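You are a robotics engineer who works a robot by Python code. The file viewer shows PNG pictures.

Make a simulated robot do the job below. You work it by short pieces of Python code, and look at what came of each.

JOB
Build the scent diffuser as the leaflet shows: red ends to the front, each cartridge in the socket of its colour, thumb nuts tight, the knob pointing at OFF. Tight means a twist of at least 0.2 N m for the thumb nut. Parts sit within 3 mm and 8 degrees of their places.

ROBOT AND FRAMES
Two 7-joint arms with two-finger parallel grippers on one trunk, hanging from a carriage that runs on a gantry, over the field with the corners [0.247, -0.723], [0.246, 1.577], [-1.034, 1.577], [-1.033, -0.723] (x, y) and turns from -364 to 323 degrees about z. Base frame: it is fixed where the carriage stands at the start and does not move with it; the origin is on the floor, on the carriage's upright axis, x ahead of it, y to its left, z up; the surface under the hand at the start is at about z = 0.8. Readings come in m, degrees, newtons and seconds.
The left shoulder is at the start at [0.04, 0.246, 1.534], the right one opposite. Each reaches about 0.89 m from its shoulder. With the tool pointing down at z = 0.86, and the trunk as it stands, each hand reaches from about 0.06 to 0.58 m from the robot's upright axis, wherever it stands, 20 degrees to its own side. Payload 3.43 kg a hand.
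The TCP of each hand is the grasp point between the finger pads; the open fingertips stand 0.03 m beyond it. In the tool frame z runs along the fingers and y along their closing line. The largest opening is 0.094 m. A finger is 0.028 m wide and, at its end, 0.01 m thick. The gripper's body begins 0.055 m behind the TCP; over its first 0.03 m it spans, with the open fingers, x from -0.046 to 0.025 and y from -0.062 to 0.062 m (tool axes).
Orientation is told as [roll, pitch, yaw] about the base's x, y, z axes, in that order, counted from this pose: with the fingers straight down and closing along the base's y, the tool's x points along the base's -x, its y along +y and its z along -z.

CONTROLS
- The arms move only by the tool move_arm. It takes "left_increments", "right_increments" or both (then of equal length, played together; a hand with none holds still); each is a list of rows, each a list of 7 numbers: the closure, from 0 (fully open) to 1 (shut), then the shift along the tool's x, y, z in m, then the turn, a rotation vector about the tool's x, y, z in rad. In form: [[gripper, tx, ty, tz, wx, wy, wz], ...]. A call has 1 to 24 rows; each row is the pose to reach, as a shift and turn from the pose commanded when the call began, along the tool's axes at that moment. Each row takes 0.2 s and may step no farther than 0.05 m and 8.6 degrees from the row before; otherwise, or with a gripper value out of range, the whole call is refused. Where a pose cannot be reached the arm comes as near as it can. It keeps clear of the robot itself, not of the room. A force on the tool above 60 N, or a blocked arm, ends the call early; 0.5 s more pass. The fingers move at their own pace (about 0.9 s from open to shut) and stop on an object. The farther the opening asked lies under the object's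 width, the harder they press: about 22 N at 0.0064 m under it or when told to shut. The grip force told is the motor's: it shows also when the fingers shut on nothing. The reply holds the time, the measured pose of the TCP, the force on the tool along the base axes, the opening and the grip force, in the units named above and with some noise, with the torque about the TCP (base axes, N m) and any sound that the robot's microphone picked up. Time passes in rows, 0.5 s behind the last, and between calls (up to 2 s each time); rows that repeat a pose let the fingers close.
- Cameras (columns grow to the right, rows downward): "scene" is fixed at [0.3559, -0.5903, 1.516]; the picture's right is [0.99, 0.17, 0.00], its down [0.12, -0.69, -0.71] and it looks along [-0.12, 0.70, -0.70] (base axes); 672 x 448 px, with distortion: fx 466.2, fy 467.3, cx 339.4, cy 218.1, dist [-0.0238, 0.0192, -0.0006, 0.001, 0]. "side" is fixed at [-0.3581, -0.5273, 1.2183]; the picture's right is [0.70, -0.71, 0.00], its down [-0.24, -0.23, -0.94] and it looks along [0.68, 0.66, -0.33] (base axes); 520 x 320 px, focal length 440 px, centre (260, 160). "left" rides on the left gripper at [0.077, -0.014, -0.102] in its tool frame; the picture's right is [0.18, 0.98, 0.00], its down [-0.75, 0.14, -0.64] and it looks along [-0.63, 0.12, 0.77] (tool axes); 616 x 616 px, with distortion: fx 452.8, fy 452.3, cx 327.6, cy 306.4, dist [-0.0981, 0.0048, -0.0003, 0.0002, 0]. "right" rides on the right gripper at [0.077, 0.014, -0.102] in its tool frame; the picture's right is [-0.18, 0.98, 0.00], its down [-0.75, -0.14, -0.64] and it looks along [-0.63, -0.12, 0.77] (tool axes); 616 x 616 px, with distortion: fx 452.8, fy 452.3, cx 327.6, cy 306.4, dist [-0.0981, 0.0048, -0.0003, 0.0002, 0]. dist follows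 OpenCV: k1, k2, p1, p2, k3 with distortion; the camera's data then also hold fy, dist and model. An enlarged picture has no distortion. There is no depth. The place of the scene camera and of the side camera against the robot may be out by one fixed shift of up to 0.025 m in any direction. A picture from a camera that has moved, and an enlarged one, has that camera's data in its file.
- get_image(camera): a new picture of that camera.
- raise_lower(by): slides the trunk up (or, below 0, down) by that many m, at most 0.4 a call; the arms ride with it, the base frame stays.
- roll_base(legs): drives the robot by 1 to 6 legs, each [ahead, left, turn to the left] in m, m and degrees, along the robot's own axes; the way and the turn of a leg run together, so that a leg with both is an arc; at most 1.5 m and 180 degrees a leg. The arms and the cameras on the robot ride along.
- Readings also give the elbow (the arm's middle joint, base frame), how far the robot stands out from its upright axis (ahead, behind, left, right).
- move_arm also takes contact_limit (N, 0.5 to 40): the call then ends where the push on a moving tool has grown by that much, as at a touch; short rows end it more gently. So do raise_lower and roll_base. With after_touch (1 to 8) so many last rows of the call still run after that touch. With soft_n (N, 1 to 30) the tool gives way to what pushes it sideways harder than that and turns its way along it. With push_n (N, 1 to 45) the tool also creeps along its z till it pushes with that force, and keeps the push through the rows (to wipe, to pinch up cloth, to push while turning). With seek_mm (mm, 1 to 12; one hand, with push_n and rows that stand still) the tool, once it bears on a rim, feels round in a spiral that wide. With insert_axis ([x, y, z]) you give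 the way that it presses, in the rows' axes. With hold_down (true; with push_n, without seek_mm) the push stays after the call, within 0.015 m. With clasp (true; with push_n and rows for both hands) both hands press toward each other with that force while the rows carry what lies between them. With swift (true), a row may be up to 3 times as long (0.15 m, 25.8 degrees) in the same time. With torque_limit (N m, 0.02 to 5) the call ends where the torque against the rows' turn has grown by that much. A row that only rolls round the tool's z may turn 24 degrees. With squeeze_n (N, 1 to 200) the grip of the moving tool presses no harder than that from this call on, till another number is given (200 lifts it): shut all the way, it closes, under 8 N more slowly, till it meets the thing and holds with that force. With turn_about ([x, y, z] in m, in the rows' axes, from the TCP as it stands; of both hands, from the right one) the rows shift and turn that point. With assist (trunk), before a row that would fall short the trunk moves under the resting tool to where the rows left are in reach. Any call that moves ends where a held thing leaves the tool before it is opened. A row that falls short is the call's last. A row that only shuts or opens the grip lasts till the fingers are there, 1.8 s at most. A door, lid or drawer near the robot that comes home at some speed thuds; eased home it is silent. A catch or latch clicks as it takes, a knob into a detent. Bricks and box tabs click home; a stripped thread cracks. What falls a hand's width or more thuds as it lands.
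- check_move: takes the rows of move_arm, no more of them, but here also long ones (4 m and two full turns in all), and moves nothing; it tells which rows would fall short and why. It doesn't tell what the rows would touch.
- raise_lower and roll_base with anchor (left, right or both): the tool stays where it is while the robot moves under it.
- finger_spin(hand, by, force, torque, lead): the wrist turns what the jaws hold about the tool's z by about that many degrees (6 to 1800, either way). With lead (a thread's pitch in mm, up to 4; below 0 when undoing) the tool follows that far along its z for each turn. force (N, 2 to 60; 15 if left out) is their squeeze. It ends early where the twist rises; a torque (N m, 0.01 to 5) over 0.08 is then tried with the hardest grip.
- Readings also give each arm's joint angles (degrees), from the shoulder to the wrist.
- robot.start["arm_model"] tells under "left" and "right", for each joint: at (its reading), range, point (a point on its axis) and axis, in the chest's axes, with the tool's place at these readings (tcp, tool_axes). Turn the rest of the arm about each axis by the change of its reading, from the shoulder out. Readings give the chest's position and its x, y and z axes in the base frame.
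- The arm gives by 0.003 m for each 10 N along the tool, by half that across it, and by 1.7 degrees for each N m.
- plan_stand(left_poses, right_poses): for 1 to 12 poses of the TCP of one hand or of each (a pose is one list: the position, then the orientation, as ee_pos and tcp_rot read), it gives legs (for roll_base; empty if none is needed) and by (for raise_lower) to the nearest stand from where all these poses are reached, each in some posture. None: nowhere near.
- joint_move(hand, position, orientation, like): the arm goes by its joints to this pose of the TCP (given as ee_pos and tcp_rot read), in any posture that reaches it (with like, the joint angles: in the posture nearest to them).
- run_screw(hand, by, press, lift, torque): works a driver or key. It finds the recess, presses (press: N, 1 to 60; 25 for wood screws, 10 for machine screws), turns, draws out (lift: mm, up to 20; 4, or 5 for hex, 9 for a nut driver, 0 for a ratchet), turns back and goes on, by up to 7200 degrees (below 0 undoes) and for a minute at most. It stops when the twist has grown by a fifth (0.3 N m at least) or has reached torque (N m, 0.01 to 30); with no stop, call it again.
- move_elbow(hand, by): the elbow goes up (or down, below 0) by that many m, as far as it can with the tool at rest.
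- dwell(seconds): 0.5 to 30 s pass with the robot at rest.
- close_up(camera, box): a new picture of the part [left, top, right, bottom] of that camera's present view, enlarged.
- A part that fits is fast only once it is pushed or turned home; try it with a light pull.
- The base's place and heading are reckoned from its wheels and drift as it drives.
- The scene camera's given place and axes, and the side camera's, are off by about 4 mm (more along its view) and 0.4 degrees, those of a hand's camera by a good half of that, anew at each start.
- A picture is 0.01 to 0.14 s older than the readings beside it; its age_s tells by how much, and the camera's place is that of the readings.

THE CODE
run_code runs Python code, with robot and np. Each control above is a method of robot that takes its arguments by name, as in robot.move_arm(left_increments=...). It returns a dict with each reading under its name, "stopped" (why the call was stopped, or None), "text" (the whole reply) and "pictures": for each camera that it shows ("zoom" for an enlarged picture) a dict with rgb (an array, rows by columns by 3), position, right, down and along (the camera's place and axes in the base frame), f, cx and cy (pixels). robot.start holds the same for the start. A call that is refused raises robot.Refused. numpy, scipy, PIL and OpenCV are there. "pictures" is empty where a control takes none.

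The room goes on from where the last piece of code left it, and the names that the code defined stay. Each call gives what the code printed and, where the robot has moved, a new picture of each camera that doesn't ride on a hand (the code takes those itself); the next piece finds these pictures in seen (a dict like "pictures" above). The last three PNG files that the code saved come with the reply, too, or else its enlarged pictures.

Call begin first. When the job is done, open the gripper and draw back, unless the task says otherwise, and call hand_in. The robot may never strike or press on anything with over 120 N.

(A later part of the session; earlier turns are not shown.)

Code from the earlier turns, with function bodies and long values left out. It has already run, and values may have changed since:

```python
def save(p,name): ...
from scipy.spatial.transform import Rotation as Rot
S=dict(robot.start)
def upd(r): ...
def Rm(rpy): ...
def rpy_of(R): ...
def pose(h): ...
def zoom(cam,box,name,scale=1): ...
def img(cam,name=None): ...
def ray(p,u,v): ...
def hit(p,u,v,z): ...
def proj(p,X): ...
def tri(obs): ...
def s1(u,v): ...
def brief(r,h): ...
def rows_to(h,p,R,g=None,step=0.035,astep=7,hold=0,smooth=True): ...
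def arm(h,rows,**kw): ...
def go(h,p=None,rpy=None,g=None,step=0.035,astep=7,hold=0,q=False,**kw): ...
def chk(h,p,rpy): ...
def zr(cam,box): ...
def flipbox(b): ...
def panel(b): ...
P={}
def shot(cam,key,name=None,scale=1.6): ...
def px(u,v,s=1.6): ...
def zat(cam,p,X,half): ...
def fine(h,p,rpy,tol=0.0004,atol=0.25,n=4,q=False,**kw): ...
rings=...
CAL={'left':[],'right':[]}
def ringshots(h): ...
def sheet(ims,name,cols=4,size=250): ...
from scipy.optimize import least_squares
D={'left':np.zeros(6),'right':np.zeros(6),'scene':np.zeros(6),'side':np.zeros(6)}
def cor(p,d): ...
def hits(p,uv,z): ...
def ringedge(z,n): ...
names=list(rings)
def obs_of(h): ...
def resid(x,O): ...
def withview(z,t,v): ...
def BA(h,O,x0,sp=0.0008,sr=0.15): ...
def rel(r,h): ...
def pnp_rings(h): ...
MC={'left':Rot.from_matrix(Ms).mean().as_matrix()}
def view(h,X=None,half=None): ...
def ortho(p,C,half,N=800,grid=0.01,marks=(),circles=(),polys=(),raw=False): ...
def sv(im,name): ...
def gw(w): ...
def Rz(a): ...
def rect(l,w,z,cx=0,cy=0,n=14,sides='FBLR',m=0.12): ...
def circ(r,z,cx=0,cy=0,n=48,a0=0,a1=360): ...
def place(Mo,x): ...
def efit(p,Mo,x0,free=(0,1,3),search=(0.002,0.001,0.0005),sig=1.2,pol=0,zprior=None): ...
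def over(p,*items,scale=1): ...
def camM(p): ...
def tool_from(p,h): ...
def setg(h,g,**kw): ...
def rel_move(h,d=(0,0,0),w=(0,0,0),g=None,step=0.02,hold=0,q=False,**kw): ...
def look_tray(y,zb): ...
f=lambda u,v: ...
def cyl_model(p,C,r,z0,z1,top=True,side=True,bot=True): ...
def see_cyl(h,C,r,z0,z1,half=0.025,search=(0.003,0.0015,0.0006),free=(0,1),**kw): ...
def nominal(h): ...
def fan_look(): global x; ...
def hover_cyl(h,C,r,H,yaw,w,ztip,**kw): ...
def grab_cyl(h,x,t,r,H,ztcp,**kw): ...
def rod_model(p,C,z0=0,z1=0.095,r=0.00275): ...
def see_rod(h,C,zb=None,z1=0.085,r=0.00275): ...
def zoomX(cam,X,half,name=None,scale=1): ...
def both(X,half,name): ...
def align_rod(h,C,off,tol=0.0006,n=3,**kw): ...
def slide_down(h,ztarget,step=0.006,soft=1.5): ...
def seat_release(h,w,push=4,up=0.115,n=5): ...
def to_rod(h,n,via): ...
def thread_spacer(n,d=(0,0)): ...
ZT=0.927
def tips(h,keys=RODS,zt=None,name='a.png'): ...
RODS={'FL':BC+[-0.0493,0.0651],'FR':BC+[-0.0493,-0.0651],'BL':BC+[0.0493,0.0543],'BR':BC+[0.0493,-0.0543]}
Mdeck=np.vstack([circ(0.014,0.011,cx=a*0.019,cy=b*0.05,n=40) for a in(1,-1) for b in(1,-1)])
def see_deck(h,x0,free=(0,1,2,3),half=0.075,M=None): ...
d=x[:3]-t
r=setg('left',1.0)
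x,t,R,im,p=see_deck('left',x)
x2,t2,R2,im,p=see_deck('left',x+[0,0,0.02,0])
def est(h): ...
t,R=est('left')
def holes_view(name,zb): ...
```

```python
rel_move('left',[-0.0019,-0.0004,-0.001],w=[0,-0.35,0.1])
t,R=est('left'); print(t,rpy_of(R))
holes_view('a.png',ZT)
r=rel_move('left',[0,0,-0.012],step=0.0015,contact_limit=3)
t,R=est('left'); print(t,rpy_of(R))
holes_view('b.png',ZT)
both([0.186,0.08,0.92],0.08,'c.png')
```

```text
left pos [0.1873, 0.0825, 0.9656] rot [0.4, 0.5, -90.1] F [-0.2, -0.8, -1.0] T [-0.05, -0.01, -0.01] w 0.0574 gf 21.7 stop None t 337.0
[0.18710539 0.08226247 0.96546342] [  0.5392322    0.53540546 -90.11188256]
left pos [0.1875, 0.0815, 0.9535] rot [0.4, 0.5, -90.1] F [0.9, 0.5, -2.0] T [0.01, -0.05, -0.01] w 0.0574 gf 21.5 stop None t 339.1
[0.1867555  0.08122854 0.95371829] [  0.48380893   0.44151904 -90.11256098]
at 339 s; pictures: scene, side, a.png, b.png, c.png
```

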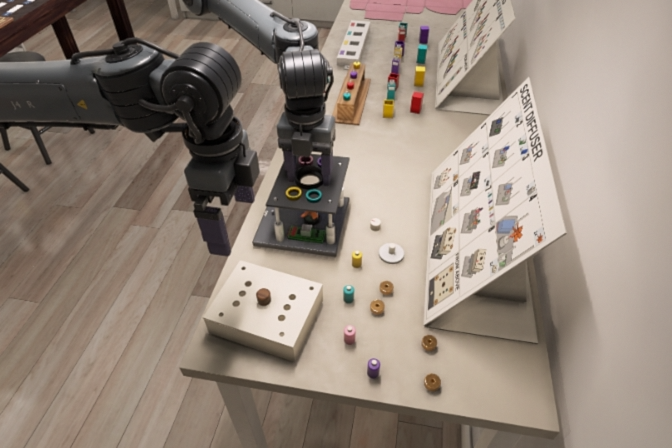

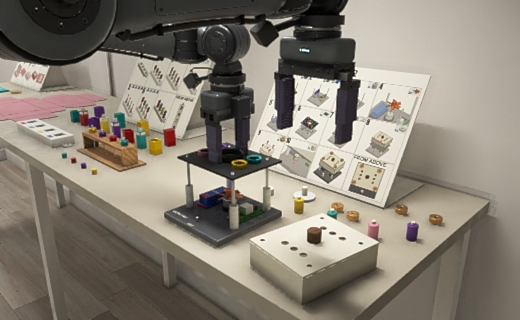

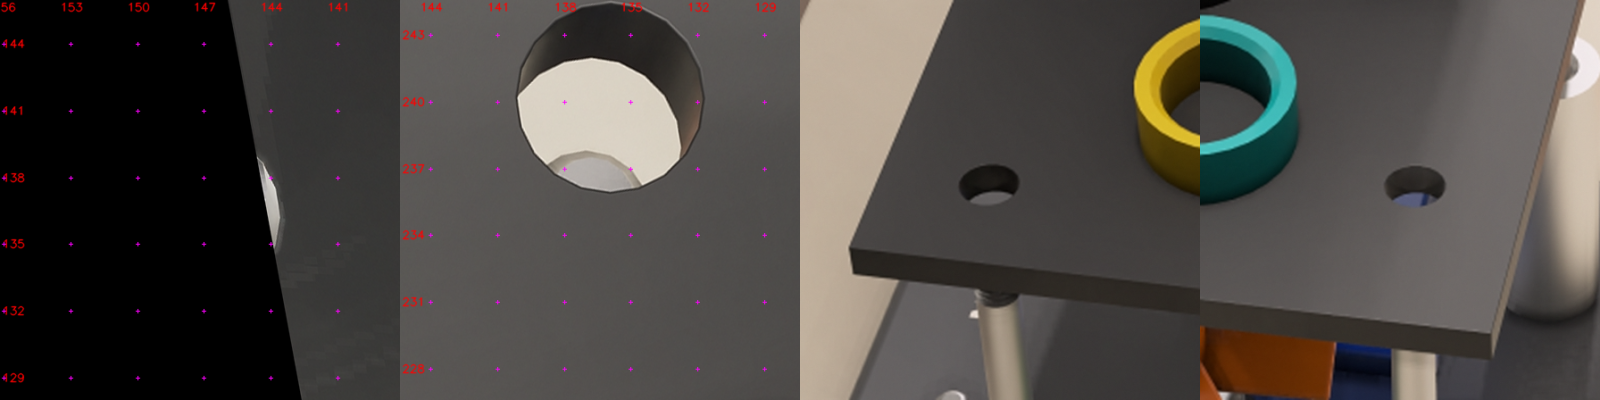

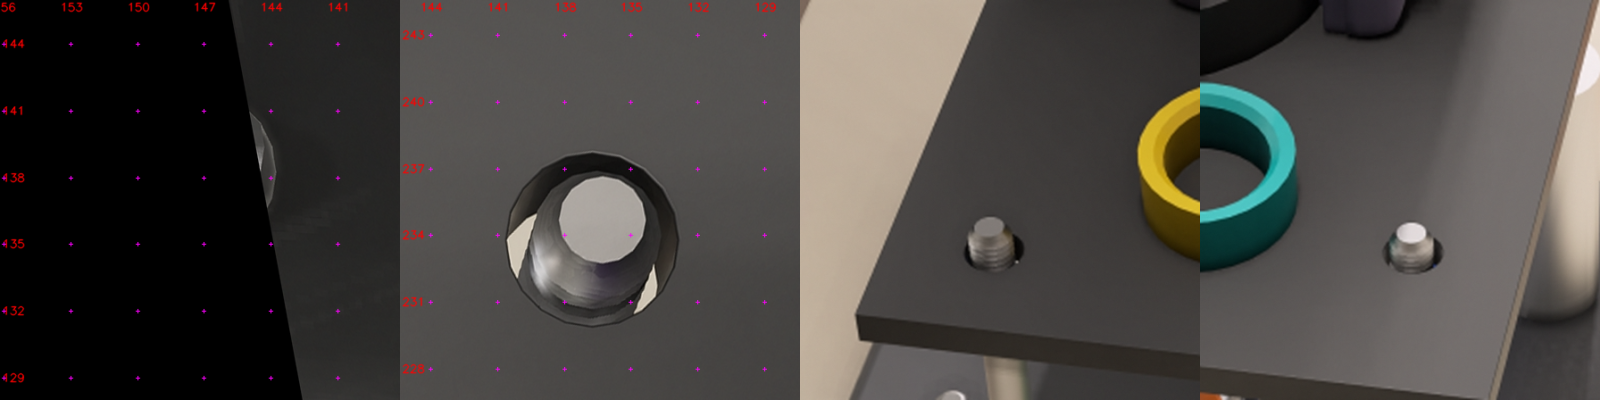

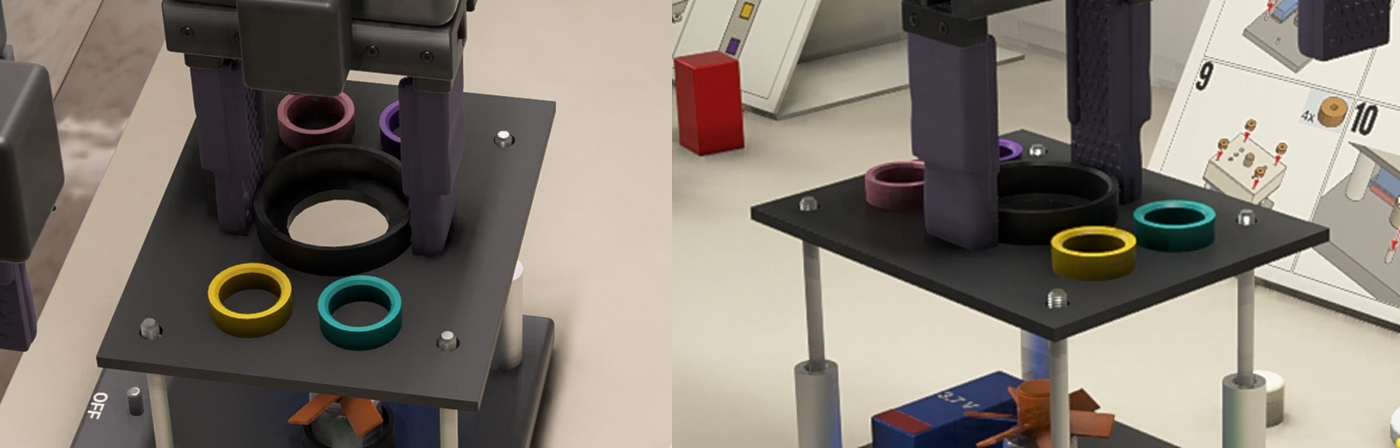

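```python
r=slide_down('left',0.899,step=0.004,soft=1.5)
if S['left_ee_pos'][2]<0.902:
    r=arm('left',[[1,0,0,0,0,0,0]]*6,push_n=5,soft_n=1.0); brief(r,'left')
both([0.186,0.08,0.87],0.08,'a.png')
```

```text
left pos [0.1867, 0.0817, 0.9169] rot [0.4, 0.5, -90.1] F [1.3, 0.4, -1.4] T [0.0, -0.01, -0.01] w 0.0574 gf 22.5 stop None t 341.3
left pos [0.186, 0.0816, 0.8997] rot [0.4, 0.5, -90.1] F [-0.1, -0.8, -1.4] T [-0.02, 0.01, -0.02] w 0.0574 gf 21.8 stop None t 342.7
left pos [0.1874, 0.0807, 0.8973] rot [0.0, 0.3, -90.2] F [-1.1, 0.3, 6.0] T [0.07, -0.12, -0.03] w 0.0575 gf 21.7 stop None t 344.2
at 344 s; pictures: scene, side, a.png
```

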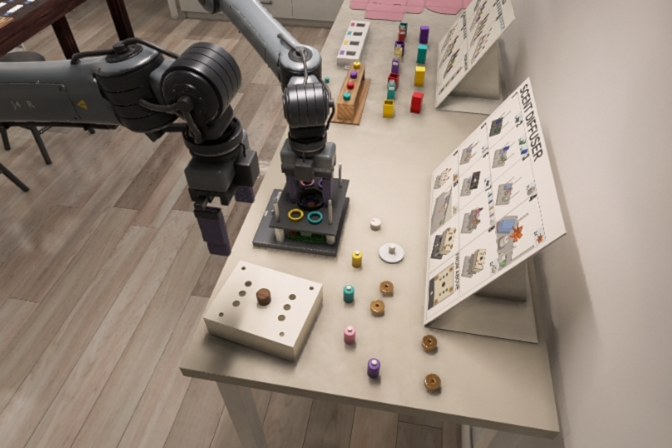

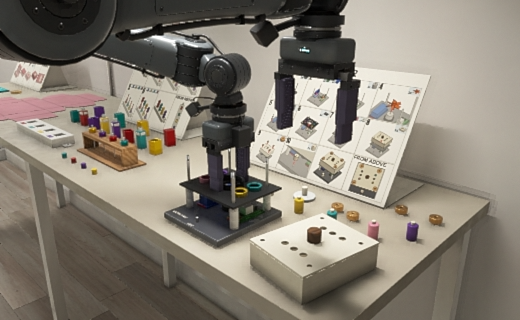

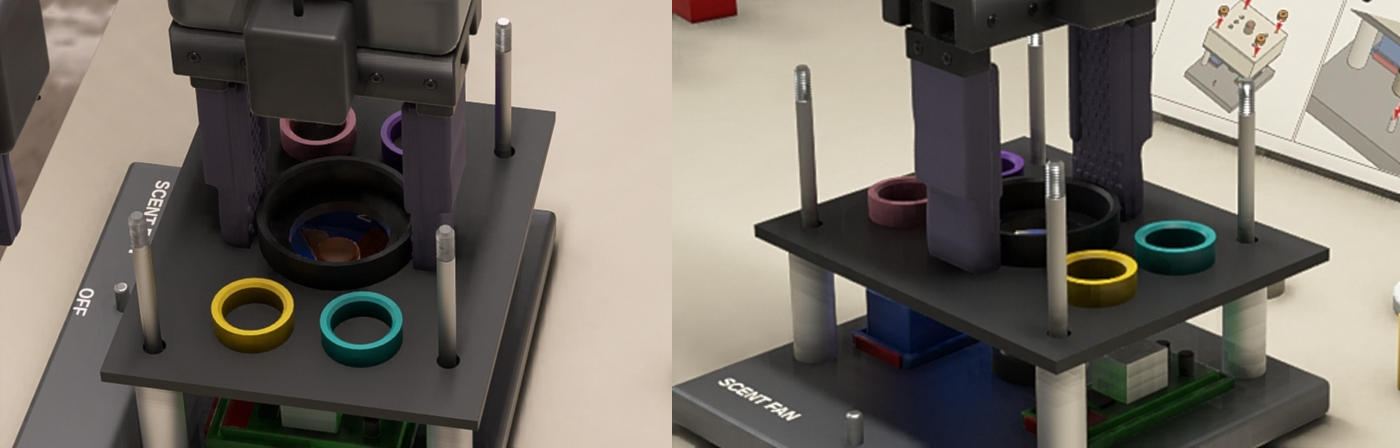

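```python
rel_move('left',[0,0,0.0018],q=True)
r=setg('left',gw(0.070))
rel_move('left',[0,0,0.02],step=0.007,q=True)
DK=[]
x,t,R,im,p=see_deck('left',[0.187,0.081,0.862,-0.2]); DK.append(x)
rel_move('left',[0,0,0.065],step=0.02,q=True)
x,t,R,im,p=see_deck('left',x); DK.append(x); sv(im,'a.png')
go('left',[0.187,0.10,1.0],[0,0,-90],q=True)
x,t,R,im,p=see_deck('left',x); DK.append(x)
go('left',[0.17,0.36,1.02],[0,0,-60]); print(S['left_elbow'])
dk=np.mean(DK,0); print(dk)
go('right',[0.17,-0.05,1.03],[0,0,0]); print(S['right_joint angles'],S['right_elbow'])
```

```text
deck [ 0.1866  0.0803  0.8637 -0.3002] {'med': 0.035, 'inl': 0.96} tool [0.1878 0.0802 0.9195] deck-tool [ -1.1   0.1 -55.8] [ 4.000e-02  3.000e-01 -9.023e+01]
deck [ 0.1856  0.081   0.8618 -0.3023] {'med': 0.032, 'inl': 0.99} tool [0.1859 0.083  0.983 ] deck-tool [  -0.3   -2.  -121.2] [ 8.000e-02  2.800e-01 -9.026e+01]
deck [ 0.1854  0.0804  0.861  -0.2622] {'med': 0.012, 'inl': 0.98} tool [0.1843 0.0992 0.999 ] deck-tool [   1.2  -18.8 -138. ] [  0.2   -0.38 -89.69]
left pos [0.1688, 0.3608, 1.0207] rot [-0.2, 0.0, -59.8] F [0.1, -0.3, -0.1] T [0.02, 0.0, 0.0] w 0.0703 gf 0.0 stop None t 350.6
[-0.1739, 0.274, 1.1988]
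[ 0.18589063  0.08055008  0.86214998 -0.28823085]
right pos [0.169, -0.0506, 1.0294] rot [0.2, 0.1, -0.1] F [0.4, 0.7, 0.7] T [-0.01, 0.0, 0.0] w 0.094 gf 0.0 stop None t 351.9
[-17.0, 8.2, -23.4, 118.0, 4.1, -99.3, 20.9] [-0.1612, -0.199, 1.1935]
at 352 s; pictures: scene, side, a.png
```

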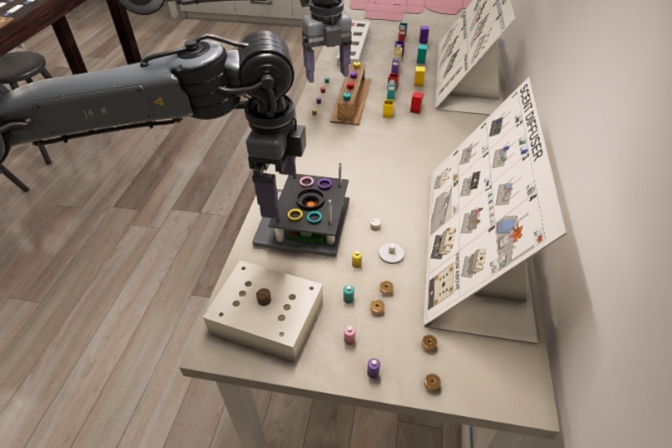

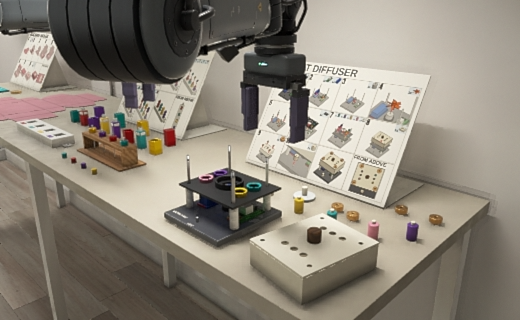

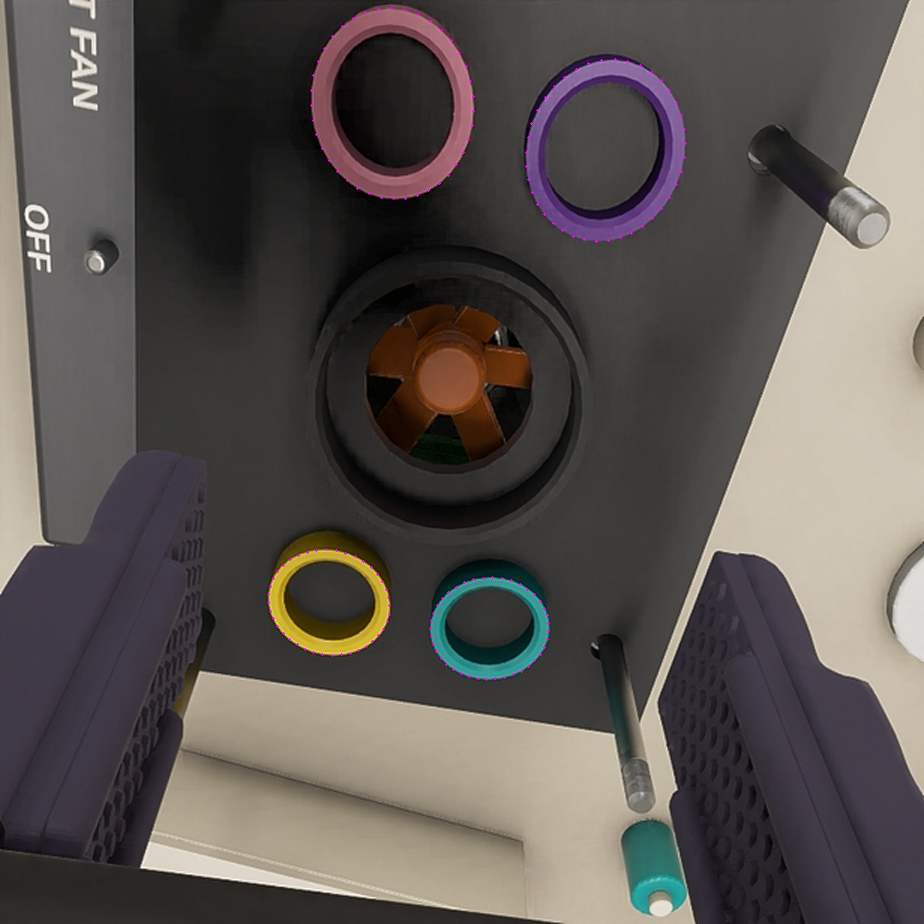

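```python
RO=dict(yellow=(-0.019,-0.05),teal=(0.019,-0.05),pink=(-0.019,0.05),purple=(0.019,0.05))
for n in names: rings[n]=dk[:3]+Rz(dk[3])@np.r_[RO[n],0.011]
CAL['right']=[]
for p_,o in [([0.185,0.08,1.02],[0,0,0]),([0.185,0.07,1.0],[0,0,45]),([0.186,0.07,1.0],[0,0,90]),([0.185,0.07,1.02],[0,0,135]),([0.18,0.08,1.0],[0,0,179]),([0.18,0.075,0.975],[0,0,170]),([0.186,0.075,0.975],[0,0,90]),([0.19,0.08,0.975],[0,0,0]),([0.19,0.09,1.0],[0,0,-50]),([0.186,0.09,0.99],[0,0,-80])]:
    r=go('right',p_,o,hold=1,q=True)
    if any('out of reach' in k for k in r): print('short',p_,o)
    ringshots('right')
OR=obs_of('right'); print(len(OR))
x0=np.r_[np.zeros(6),np.array([rings[n][:2] for n in names]).ravel(),rings['pink'][2],0.014]
xr_=BA('right',OR,x0)
print('d mm',xr_[:3]*1e3,'deg',np.degrees(xr_[3:6])); print(xr_[6:14].reshape(4,2).mean(0),xr_[14:16])
V=xr_[16:].reshape(-1,6); print(np.round(np.c_[V[:,:3]*1e3,np.degrees(V[:,3:])],2))
Cc=xr_[6:14].reshape(4,2); print([round(np.linalg.norm(Cc[i]-Cc[j])*1e3,2) for i,j in[(0,1),(2,3),(0,2),(1,3)]])
print(np.mean([c['tcp'][1].T@(c['full']['position']-c['tcp'][0]) for c in CAL['right']],0))
sheet([c['full']['rgb'] for c in CAL['right']],'a.png',cols=5,size=300)
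```

```text
38
d mm [1.35376133 0.49036412 0.35963632] deg [0.24003187 0.17790728 0.12061965]
[0.18640262 0.08156604] [0.87556606 0.01419852]
[[-0.79 -0.39  1.   -0.06 -0.   -0.03]
 [ 0.02 -0.19 -0.12  0.05  0.01  0.02]
 [ 0.51  0.55 -0.59 -0.07  0.    0.01]
 [ 0.14  0.46 -0.58 -0.03 -0.07 -0.02]
 [-0.2  -0.82  0.4  -0.01 -0.02 -0.06]
 [ 0.26  0.42 -0.15 -0.03  0.02 -0.07]
 [-0.63 -0.1  -0.01 -0.06  0.05  0.  ]
 [ 0.34  0.02 -0.1   0.03 -0.03  0.04]
 [-0.2   0.49  0.41 -0.03  0.06  0.1 ]
 [ 0.57 -0.42 -0.25 -0.04 -0.12  0.01]]
[np.float64(38.6), np.float64(38.59), np.float64(101.57), np.float64(101.58)]
[ 0.07669678  0.01417394 -0.10158364]
at 371 s; pictures: scene, side, a.png
```

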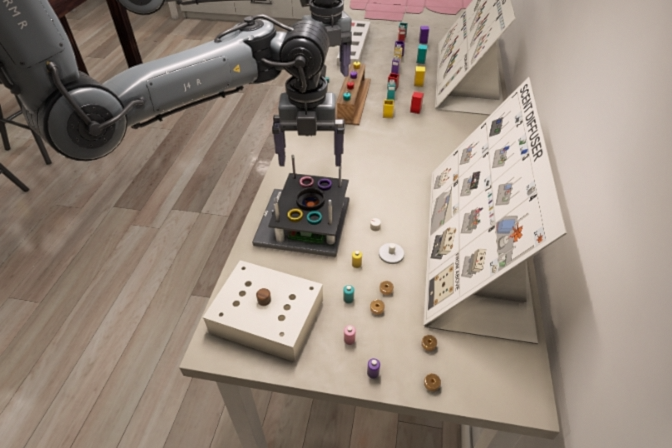

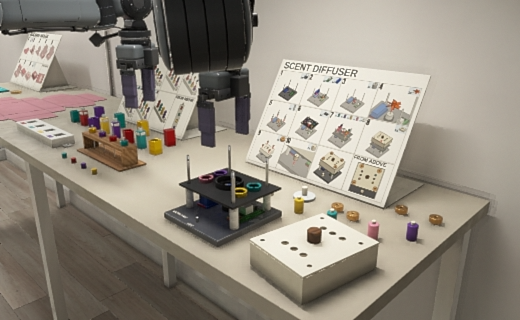

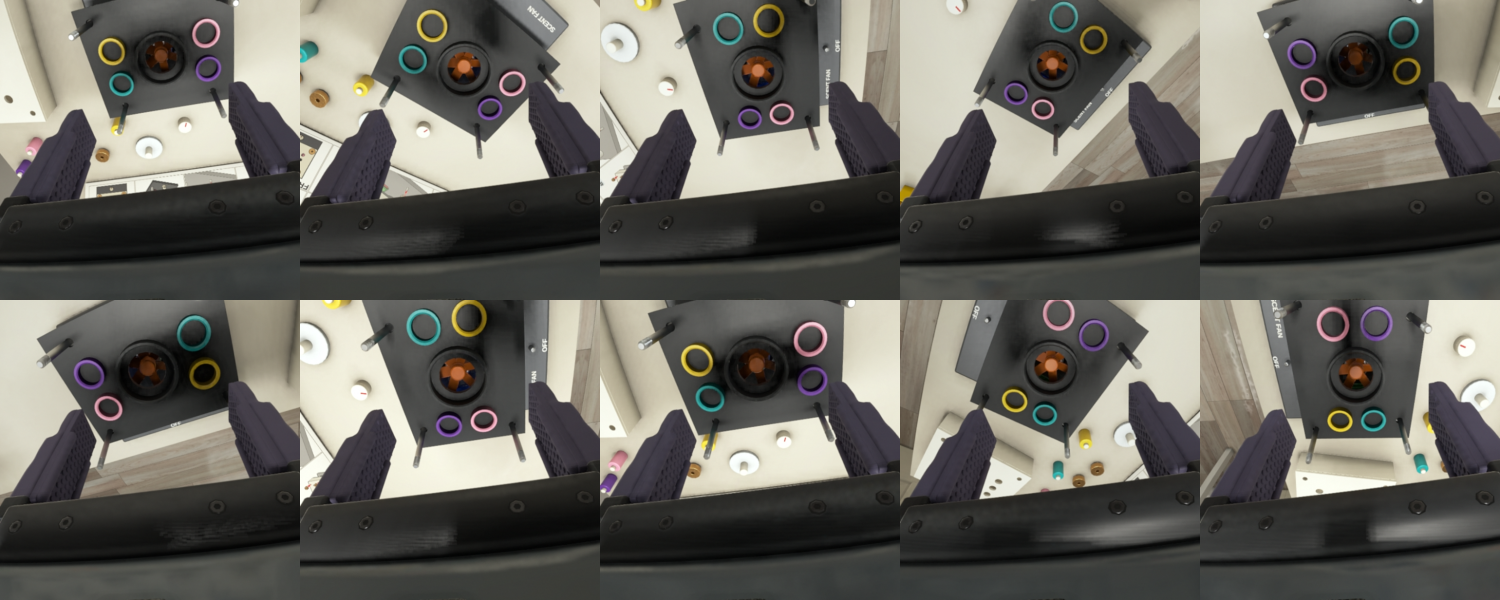

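```python
def BA2(h,O,dk0,sp=0.0006,sr=0.08):
    nv=len(CAL[h])
    def f(x):
        out=[]; V=x[10:].reshape(nv,6); Rr=Rz(x[9]*1e3)
        for vi,k,z,e in O:
            q=withview(cor(z,x[:6]),CAL[h][vi]['tcp'][0],V[vi]); c=x[6:9]+Rr@np.r_[RO[names[k]],0.011]
            X=hits(q,e,c[2]); r=(np.linalg.norm(X[:,:2]-c[:2],axis=1)-0.01397)*1000/0.15
            out.append(np.sign(r)*np.sqrt(np.log1p(r*r)))
        out+=[x[:3]/0.002,np.degrees(x[3:6])/0.25,(V[:,:3]/sp).ravel(),(np.degrees(V[:,3:])/sr).ravel(),[(x[8]-dk0[2])/0.0005]]
        return np.concatenate(out)
    return least_squares(f,np.r_[np.zeros(6),dk0[:3],dk0[3]*1e-3,np.zeros(6*nv)],x_scale=1e-3,max_nfev=40).x
xr_=BA2('right',OR,dk); print('d mm',xr_[:3]*1e3,'deg',np.degrees(xr_[3:6]),xr_[6:9],xr_[9]*1e3)
V=xr_[10:].reshape(-1,6); print(np.round(np.c_[V[:,:3]*1e3,np.degrees(V[:,3:])],2))
D['right']=xr_[:6].copy()
MC['right']=Rot.from_matrix([c['tcp'][1].T@camM(c['full']) for c in CAL['right']]).mean().as_matrix()
dk=np.r_[xr_[6:9],xr_[9]*1e3]
go('right',[0.20,0.05,1.0],[0,0,0],q=True)
go('right',[0.31,-0.02,0.99],[0,0,0]); P['c1']=view('right')
go('right',[0.33,-0.17,0.99],[0,0,0]); P['c2']=view('right')
go('right',[0.33,-0.10,0.99],[0,0,80]); P['c3']=view('right')
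sv(np.hstack([P[k]['rgb'] for k in('c1','c2','c3')]),'a.png')
```

```text
d mm [ 1.28719842 -2.01093564  5.3734778 ] deg [0.26133036 0.18782976 0.12513414] [0.1863863  0.08153778 0.86248064] -0.1510534346726901
[[-0.77 -0.39  0.59 -0.05  0.01 -0.02]
 [ 0.01 -0.06 -0.25  0.04  0.01  0.01]
 [ 0.5   0.58 -0.75 -0.03 -0.    0.01]
 [ 0.19  0.53 -1.02 -0.   -0.04 -0.02]
 [-0.11 -0.82  0.29 -0.01 -0.01 -0.06]
 [ 0.31  0.48  0.12 -0.01  0.01 -0.07]
 [-0.67 -0.14  0.22 -0.02  0.04  0.01]
 [ 0.26  0.04  0.18  0.01 -0.02  0.03]
 [-0.32  0.36  0.31 -0.03  0.05  0.1 ]
 [ 0.62 -0.57 -0.17 -0.04 -0.07  0.01]]
right pos [0.3077, -0.0187, 0.9916] rot [0.1, 0.3, 0.1] F [0.3, -0.2, -0.1] T [-0.01, 0.0, -0.02] w 0.094 gf 0.0 stop None t 375.2
right pos [0.3301, -0.1706, 0.9886] rot [0.5, -0.4, -0.2] F [0.7, 0.1, -0.6] T [-0.02, 0.01, -0.01] w 0.094 gf 0.0 stop None t 376.7
right pos [0.3305, -0.1026, 0.9886] rot [-0.1, 0.8, 80.0] F [-0.4, 0.6, -0.5] T [0.01, 0.03, 0.02] w 0.094 gf 0.0 stop None t 379.4
at 379 s; pictures: scene, side, a.png
```

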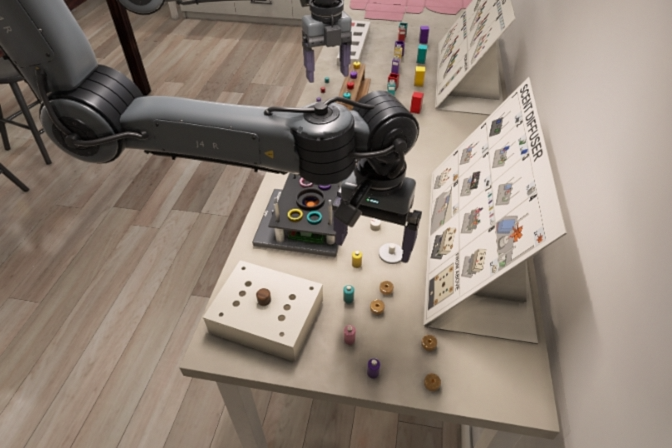

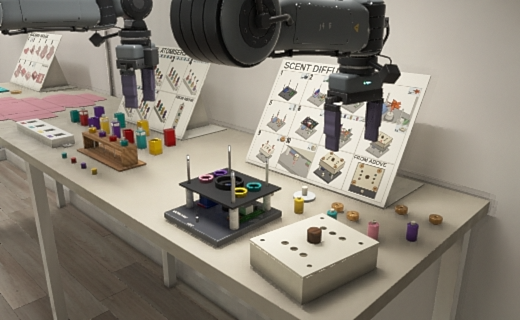

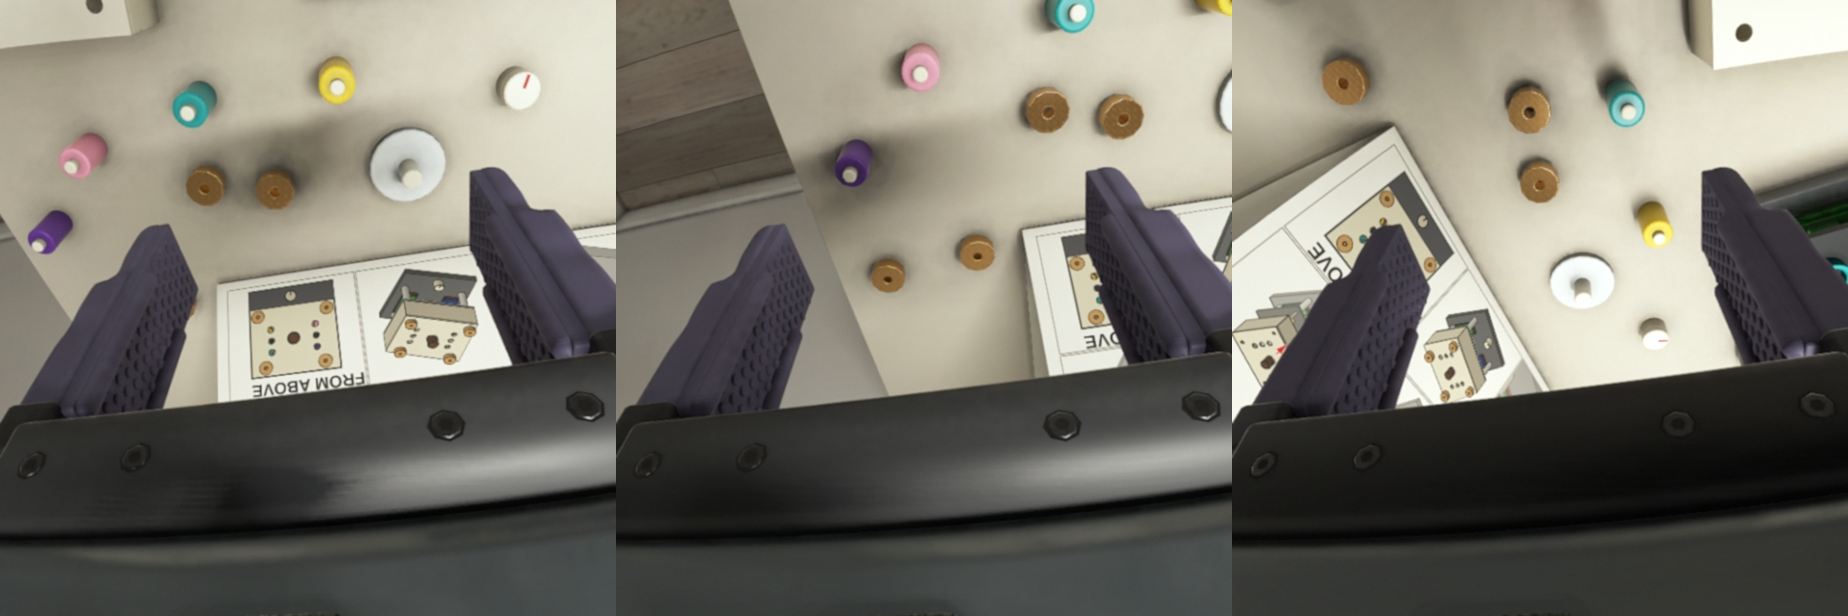

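```python
for h,pp,uvs in [('left',view('left'),[(85,372),(205,389),(481,421),(577,431)]),('right',P['c1'],[(32,465),(135,458),(446,424),(585,406)])]:
    t,R=tool_from(pp,h); out=[]
    for uv in uvs:
        o,d=ray(pp,*uv); o=R.T@(o-t); d=R.T@d; out.append(np.round((o+d*(0.025-o[0])/d[0])*1e3,1)[1:])
    print(h,out)
c1,c2,c3=P['c1'],P['c2'],P['c3']
OBJ={}
for n,obs in dict(yellow=[(c1,337,87),(c3,1659-1232,238)],teal=[(c1,187,113),(c2,1077-616,12),(c3,1628-1232,111)],pink=[(c1,70,167),(c2,920-616,74)],purple=[(c1,38,244),(c2,850-616,175)],
   disc=[(c1,411,178),(c3,1583-1232,298)],knob=[(c1,521,90),(c3,1656-1232,338)],n1=[(c1,274,191),(c2,1122-616,118),(c3,1540-1232,185)],n2=[(c1,204,188),(c2,1048-616,112),(c3,1529-1232,112)],n3=[(c2,977-616,255),(c3,1343-1232,83)]).items():
    X,e=tri(obs); OBJ[n]=X; print(n,np.round(X,4),e)
OBJ['n4']=hit(c2,887-616,278,OBJ['n3'][2]); print(OBJ['n4'])
print('leaflet corner',tri([(c1,218,284),(c2,1023-616,229),(c3,1394-1232,128)]))
zoom('scene',[335,235,410,320],'a.png',1.6);
```

```text
left [array([-39. , -61.5]), array([-21.5, -61.6]), array([ 21.3, -61.5]), array([ 38.7, -61.6])]
right [array([-39.3, -62.6]), array([-21.8, -62.6]), array([ 21.1, -62.4]), array([ 38.7, -62.5])]
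yellow [ 0.2949 -0.0085  0.8318] [0.0004, 0.0004]
teal [ 0.2926 -0.0927  0.8315] [0.0005, 0.0002, 0.0003]
pink [ 0.3074 -0.175   0.8316] [0.0006, 0.0006]
purple [ 0.3545 -0.2287  0.8293] [0.0012, 0.0012]
disc [0.3588 0.0278 0.8226] [0.0007, 0.0007]
knob [0.3182 0.0977 0.8119] [0.0001, 0.0001]
n1 [ 0.3578 -0.0611  0.8101] [0.0011, 0.0007, 0.0008]
n2 [ 0.3466 -0.1062  0.8103] [0.001, 0.0006, 0.0005]
n3 [ 0.4416 -0.1623  0.8089] [0.0005, 0.0005]
[ 0.44868556 -0.23272518  0.80894015]
leaflet corner (array([ 0.43028212, -0.12661883,  0.80142799]), [0.0011, 0.0004, 0.0011])
at 379 s; pictures: a.png
```

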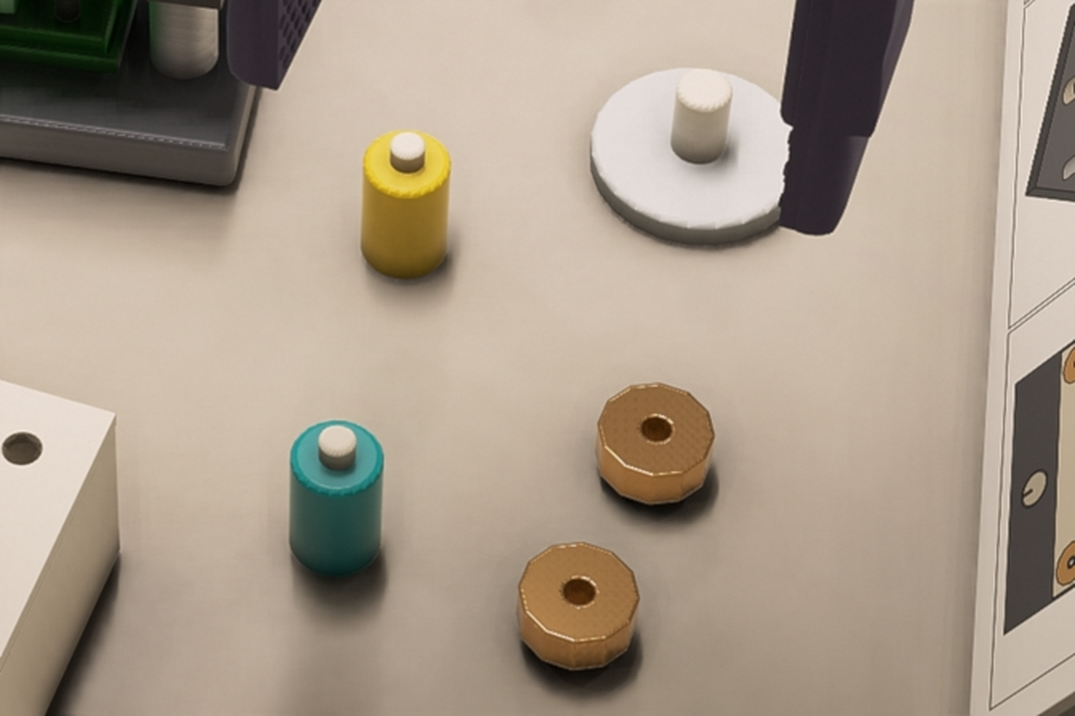

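```python
go('right',[0.30,-0.10,0.97],[0,0,0],q=True)
HC=0.028; RCt=0.0093
x,t,im,p=hover_cyl('right',OBJ['teal'],RCt,HC,0,0.032,0,top='far')
sv(np.hstack([im,ortho(p,[x[0],x[1],0.7997],0.014,N=616,grid=0.002),ortho(p,[x[0],x[1],0.8+HC],0.014,N=616,grid=0.002)]),'a.png')
```

```text
obj [ 0.2916 -0.0933  0.7997] {'med': 0.238, 'inl': 0.36} tool [ 0.292  -0.0928  0.8718] obj-tool mm [ -0.3  -0.5 -72.1] [ 0.1  0.4 -0.2]
at 384 s; pictures: scene, side, a.png
```

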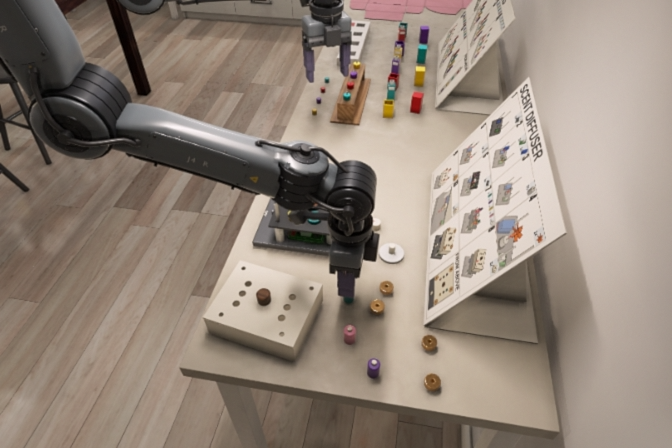

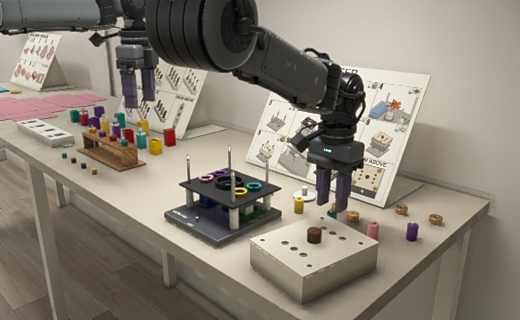

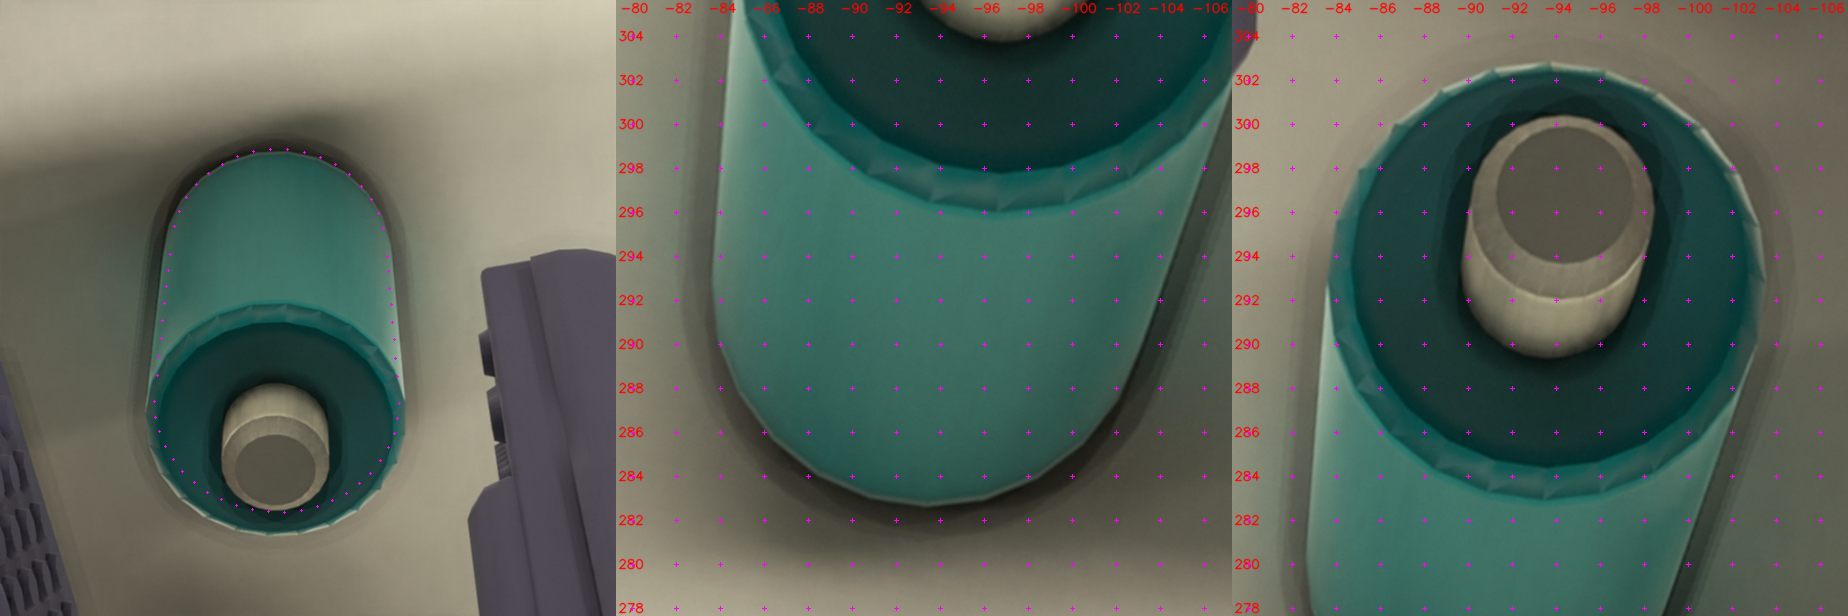

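```python
HC=0.029; RCt=0.0099
x,t,im,p=see_cyl('right',[0.2926,-0.0934,0.7997],RCt,0.0006,HC,top='far')
off,zz,im=grab_cyl('right',x,t,RCt,HC,0.8445,top='far'); print(off,zz); sv(im,'a.png')
def sock(n): return dk[:3]+Rz(dk[3])@np.r_[RO[n],0.0]
def see_sock(h,n):
    X=sock(n); M=np.vstack([circ(0.014,0.011,n=36,a0=110,a1=250)])
    other={'teal':'yellow','purple':'pink'}.get(n)
    p=view(h,X+[-0.006,0,0.011],0.024); x,i=efit(p,M,[*X,0],free=(0,1),pol=1,search=(0.003,0.0015,0.0006)); t,R=tool_from(p,h)
    d=x[:3]-(t+R@off); print('sock',np.round(x[:2],4),i,'tool',np.round(t,4),'miss',np.round(d*1e3,2),np.round(rpy_of(R),1))
    return d,over(p,(M,x))
def to_sock(h,n):
    rel_move(h,[0,0,0.02],step=0.01,q=True)
    p0=np.array(S[h+'_ee_pos']); go(h,[p0[0]-0.01,p0[1],0.99],[0,0,0],q=True)
    C=sock(n)[:2]-(Rm([0,0,0])@off)[:2]
    go(h,[*C,0.99],[0,0,0],q=True)
    go(h,[*C,0.945],[0,0,0],step=0.015,q=True)
    rel_move(h,np.array([*C,dk[2]+0.011+zz+0.003])-S[h+'_ee_pos'],step=0.005,contact_limit=3,q=True)
    for k in range(3):
        d,im=see_sock(h,n); d[2]=0
        if np.linalg.norm(d)<0.0006 or k==2: break
        rel_move(h,d*0.9,q=True)
    sv(im,'b.png'); both(sock(n)+[0,0,0.02],0.03,'c.png'); return d
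d=to_sock('right','teal')
```

```text
obj [ 0.2922 -0.0935  0.7997] {'med': 0.074, 'inl': 0.91} tool [ 0.292  -0.0928  0.8718] obj-tool mm [  0.3  -0.7 -72.1] [ 0.1  0.4 -0.2]
obj [ 0.2917 -0.0929  0.7997] {'med': 0.041, 'inl': 0.93} tool [ 0.292  -0.0928  0.8459] obj-tool mm [ -0.3  -0.1 -46.2] [ 0.3  0.5 -0.3]
right pos [0.2918, -0.0919, 0.846] rot [-0.3, 0.3, -0.2] F [-0.6, 0.1, 0.6] T [-0.02, 0.01, 0.0] w 0.0186 gf 21.9 stop None t 387.2
obj [ 0.2916 -0.0925  0.7997] {'med': 0.075, 'inl': 0.6} tool [ 0.292  -0.092   0.8457] obj-tool mm [ -0.5  -0.6 -46. ] [-0.3  0.3 -0.3]
[ 0.00019067 -0.00031032  0.04603292] 0.04616418131618516
sock [0.2028 0.0333] {'med': 0.088, 'inl': 0.67} tool [0.2085 0.033  0.9245] miss [ -5.54   0.67 -15.97] [-0.   0.  -0.2]
sock [0.2077 0.0302] {'med': 0.112, 'inl': 0.36} tool [0.202  0.0332 0.9239] miss [  5.91  -2.65 -15.39] [ 0.  -0.  -0.2]
sock [0.2041 0.0315] {'med': 0.192, 'inl': 0.5} tool [0.2069 0.0313 0.9248] miss [ -2.54   0.49 -16.3 ] [ 0.1  0.1 -0.2]
at 395 s; pictures: scene, side, a.png, b.png, c.png
```

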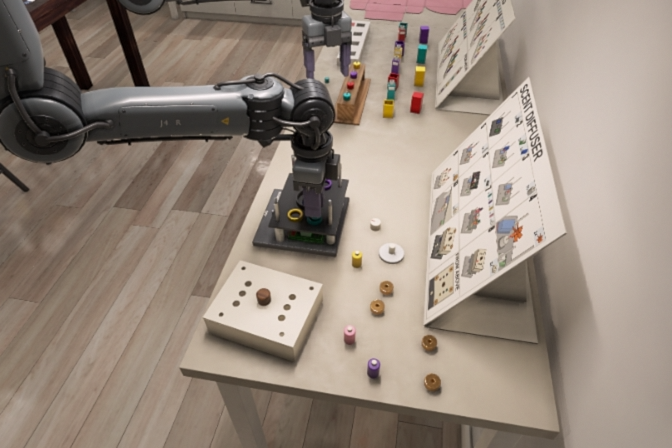

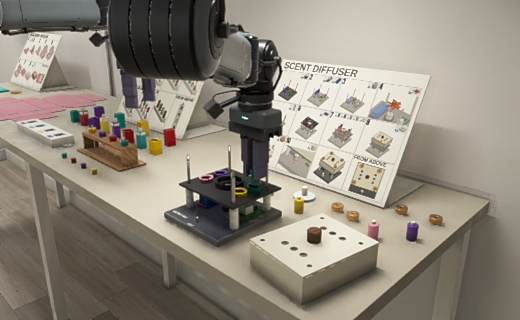

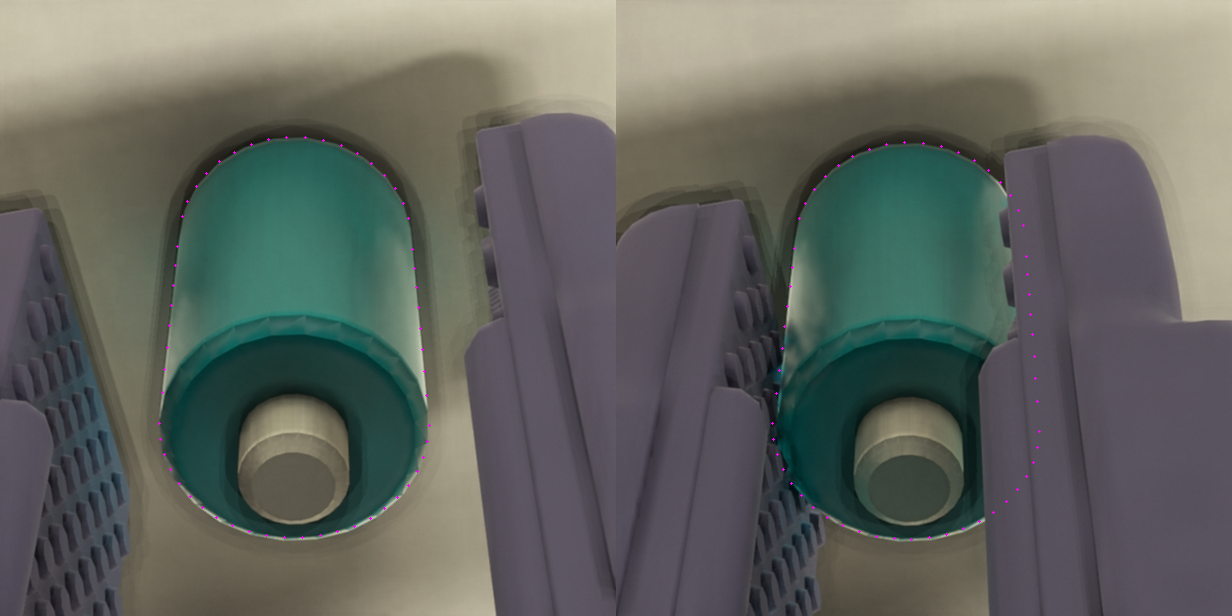

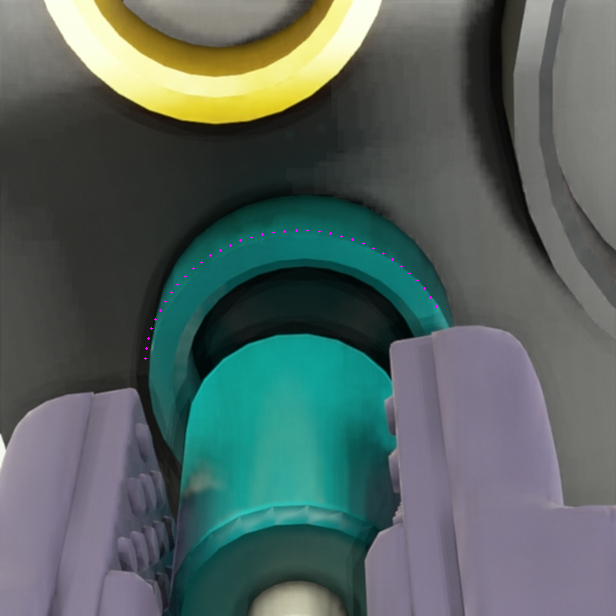

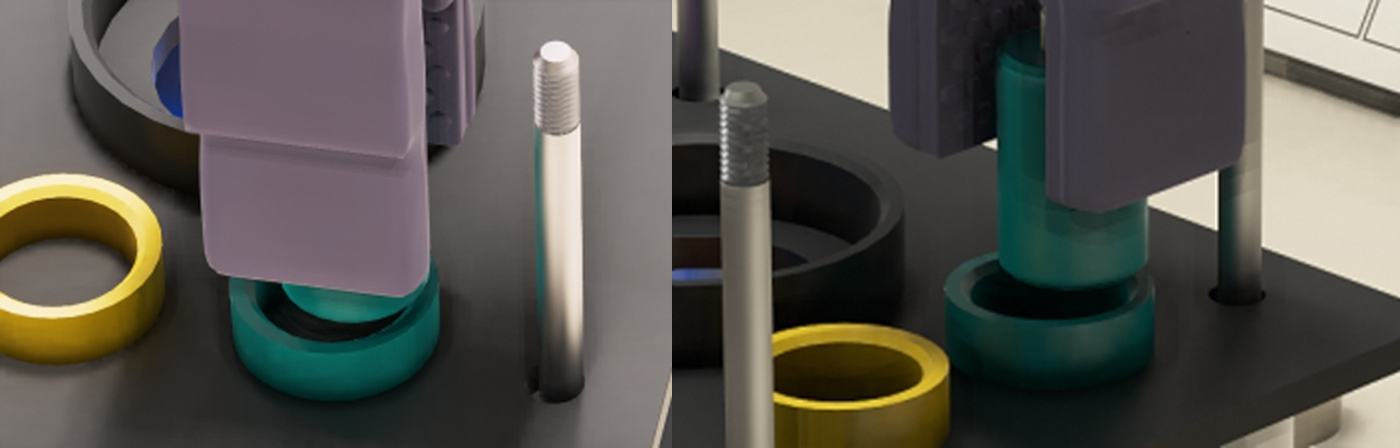

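```python
def see_sock(h,n):
    X=sock(n); M=np.vstack([circ(0.014,0.003,n=30,a0=125,a1=235),circ(0.0106,0.0097,n=24,a0=135,a1=225)])
    p=view(h,X+[-0.006,0,0.011],0.024); best=None
    for dx in(-0.0015,0,0.0015):
        x,i=efit(p,M,[X[0]+dx,X[1],X[2],0],free=(0,1),search=(0.0012,0.0008,0.0005))
        if best is None or i['inl']>best[1]['inl']: best=(x,i)
    x,i=best; t,R=tool_from(p,h)
    d=x[:3]-(t+R@off); print('sock',np.round(x[:2],4),'exp',np.round(X[:2],4),i,'tool',np.round(t,4),'miss',np.round(d*1e3,2),np.round(rpy_of(R),1))
    return d,over(p,(M,x))
d,im=see_sock('right','teal'); d[2]=0
rel_move('right',d*0.9,q=True)
d,im2=see_sock('right','teal'); sv(np.hstack([im,im2]),'a.png'); both(sock('teal')+[0,0,0.02],0.03,'b.png')
```

```text
sock [0.2043 0.032 ] exp [0.2053 0.0315] {'med': 0.088, 'inl': 0.78} tool [0.2069 0.0313 0.9248] miss [ -2.33   0.93 -16.3 ] [ 0.1  0.1 -0.2]
sock [0.2049 0.0311] exp [0.2053 0.0315] {'med': 0.084, 'inl': 0.63} tool [0.2043 0.0314 0.9258] miss [ 7.800e-01  1.000e-02 -1.724e+01] [-0.   0.  -0.1]
at 395 s; pictures: scene, side, a.png, b.png
```

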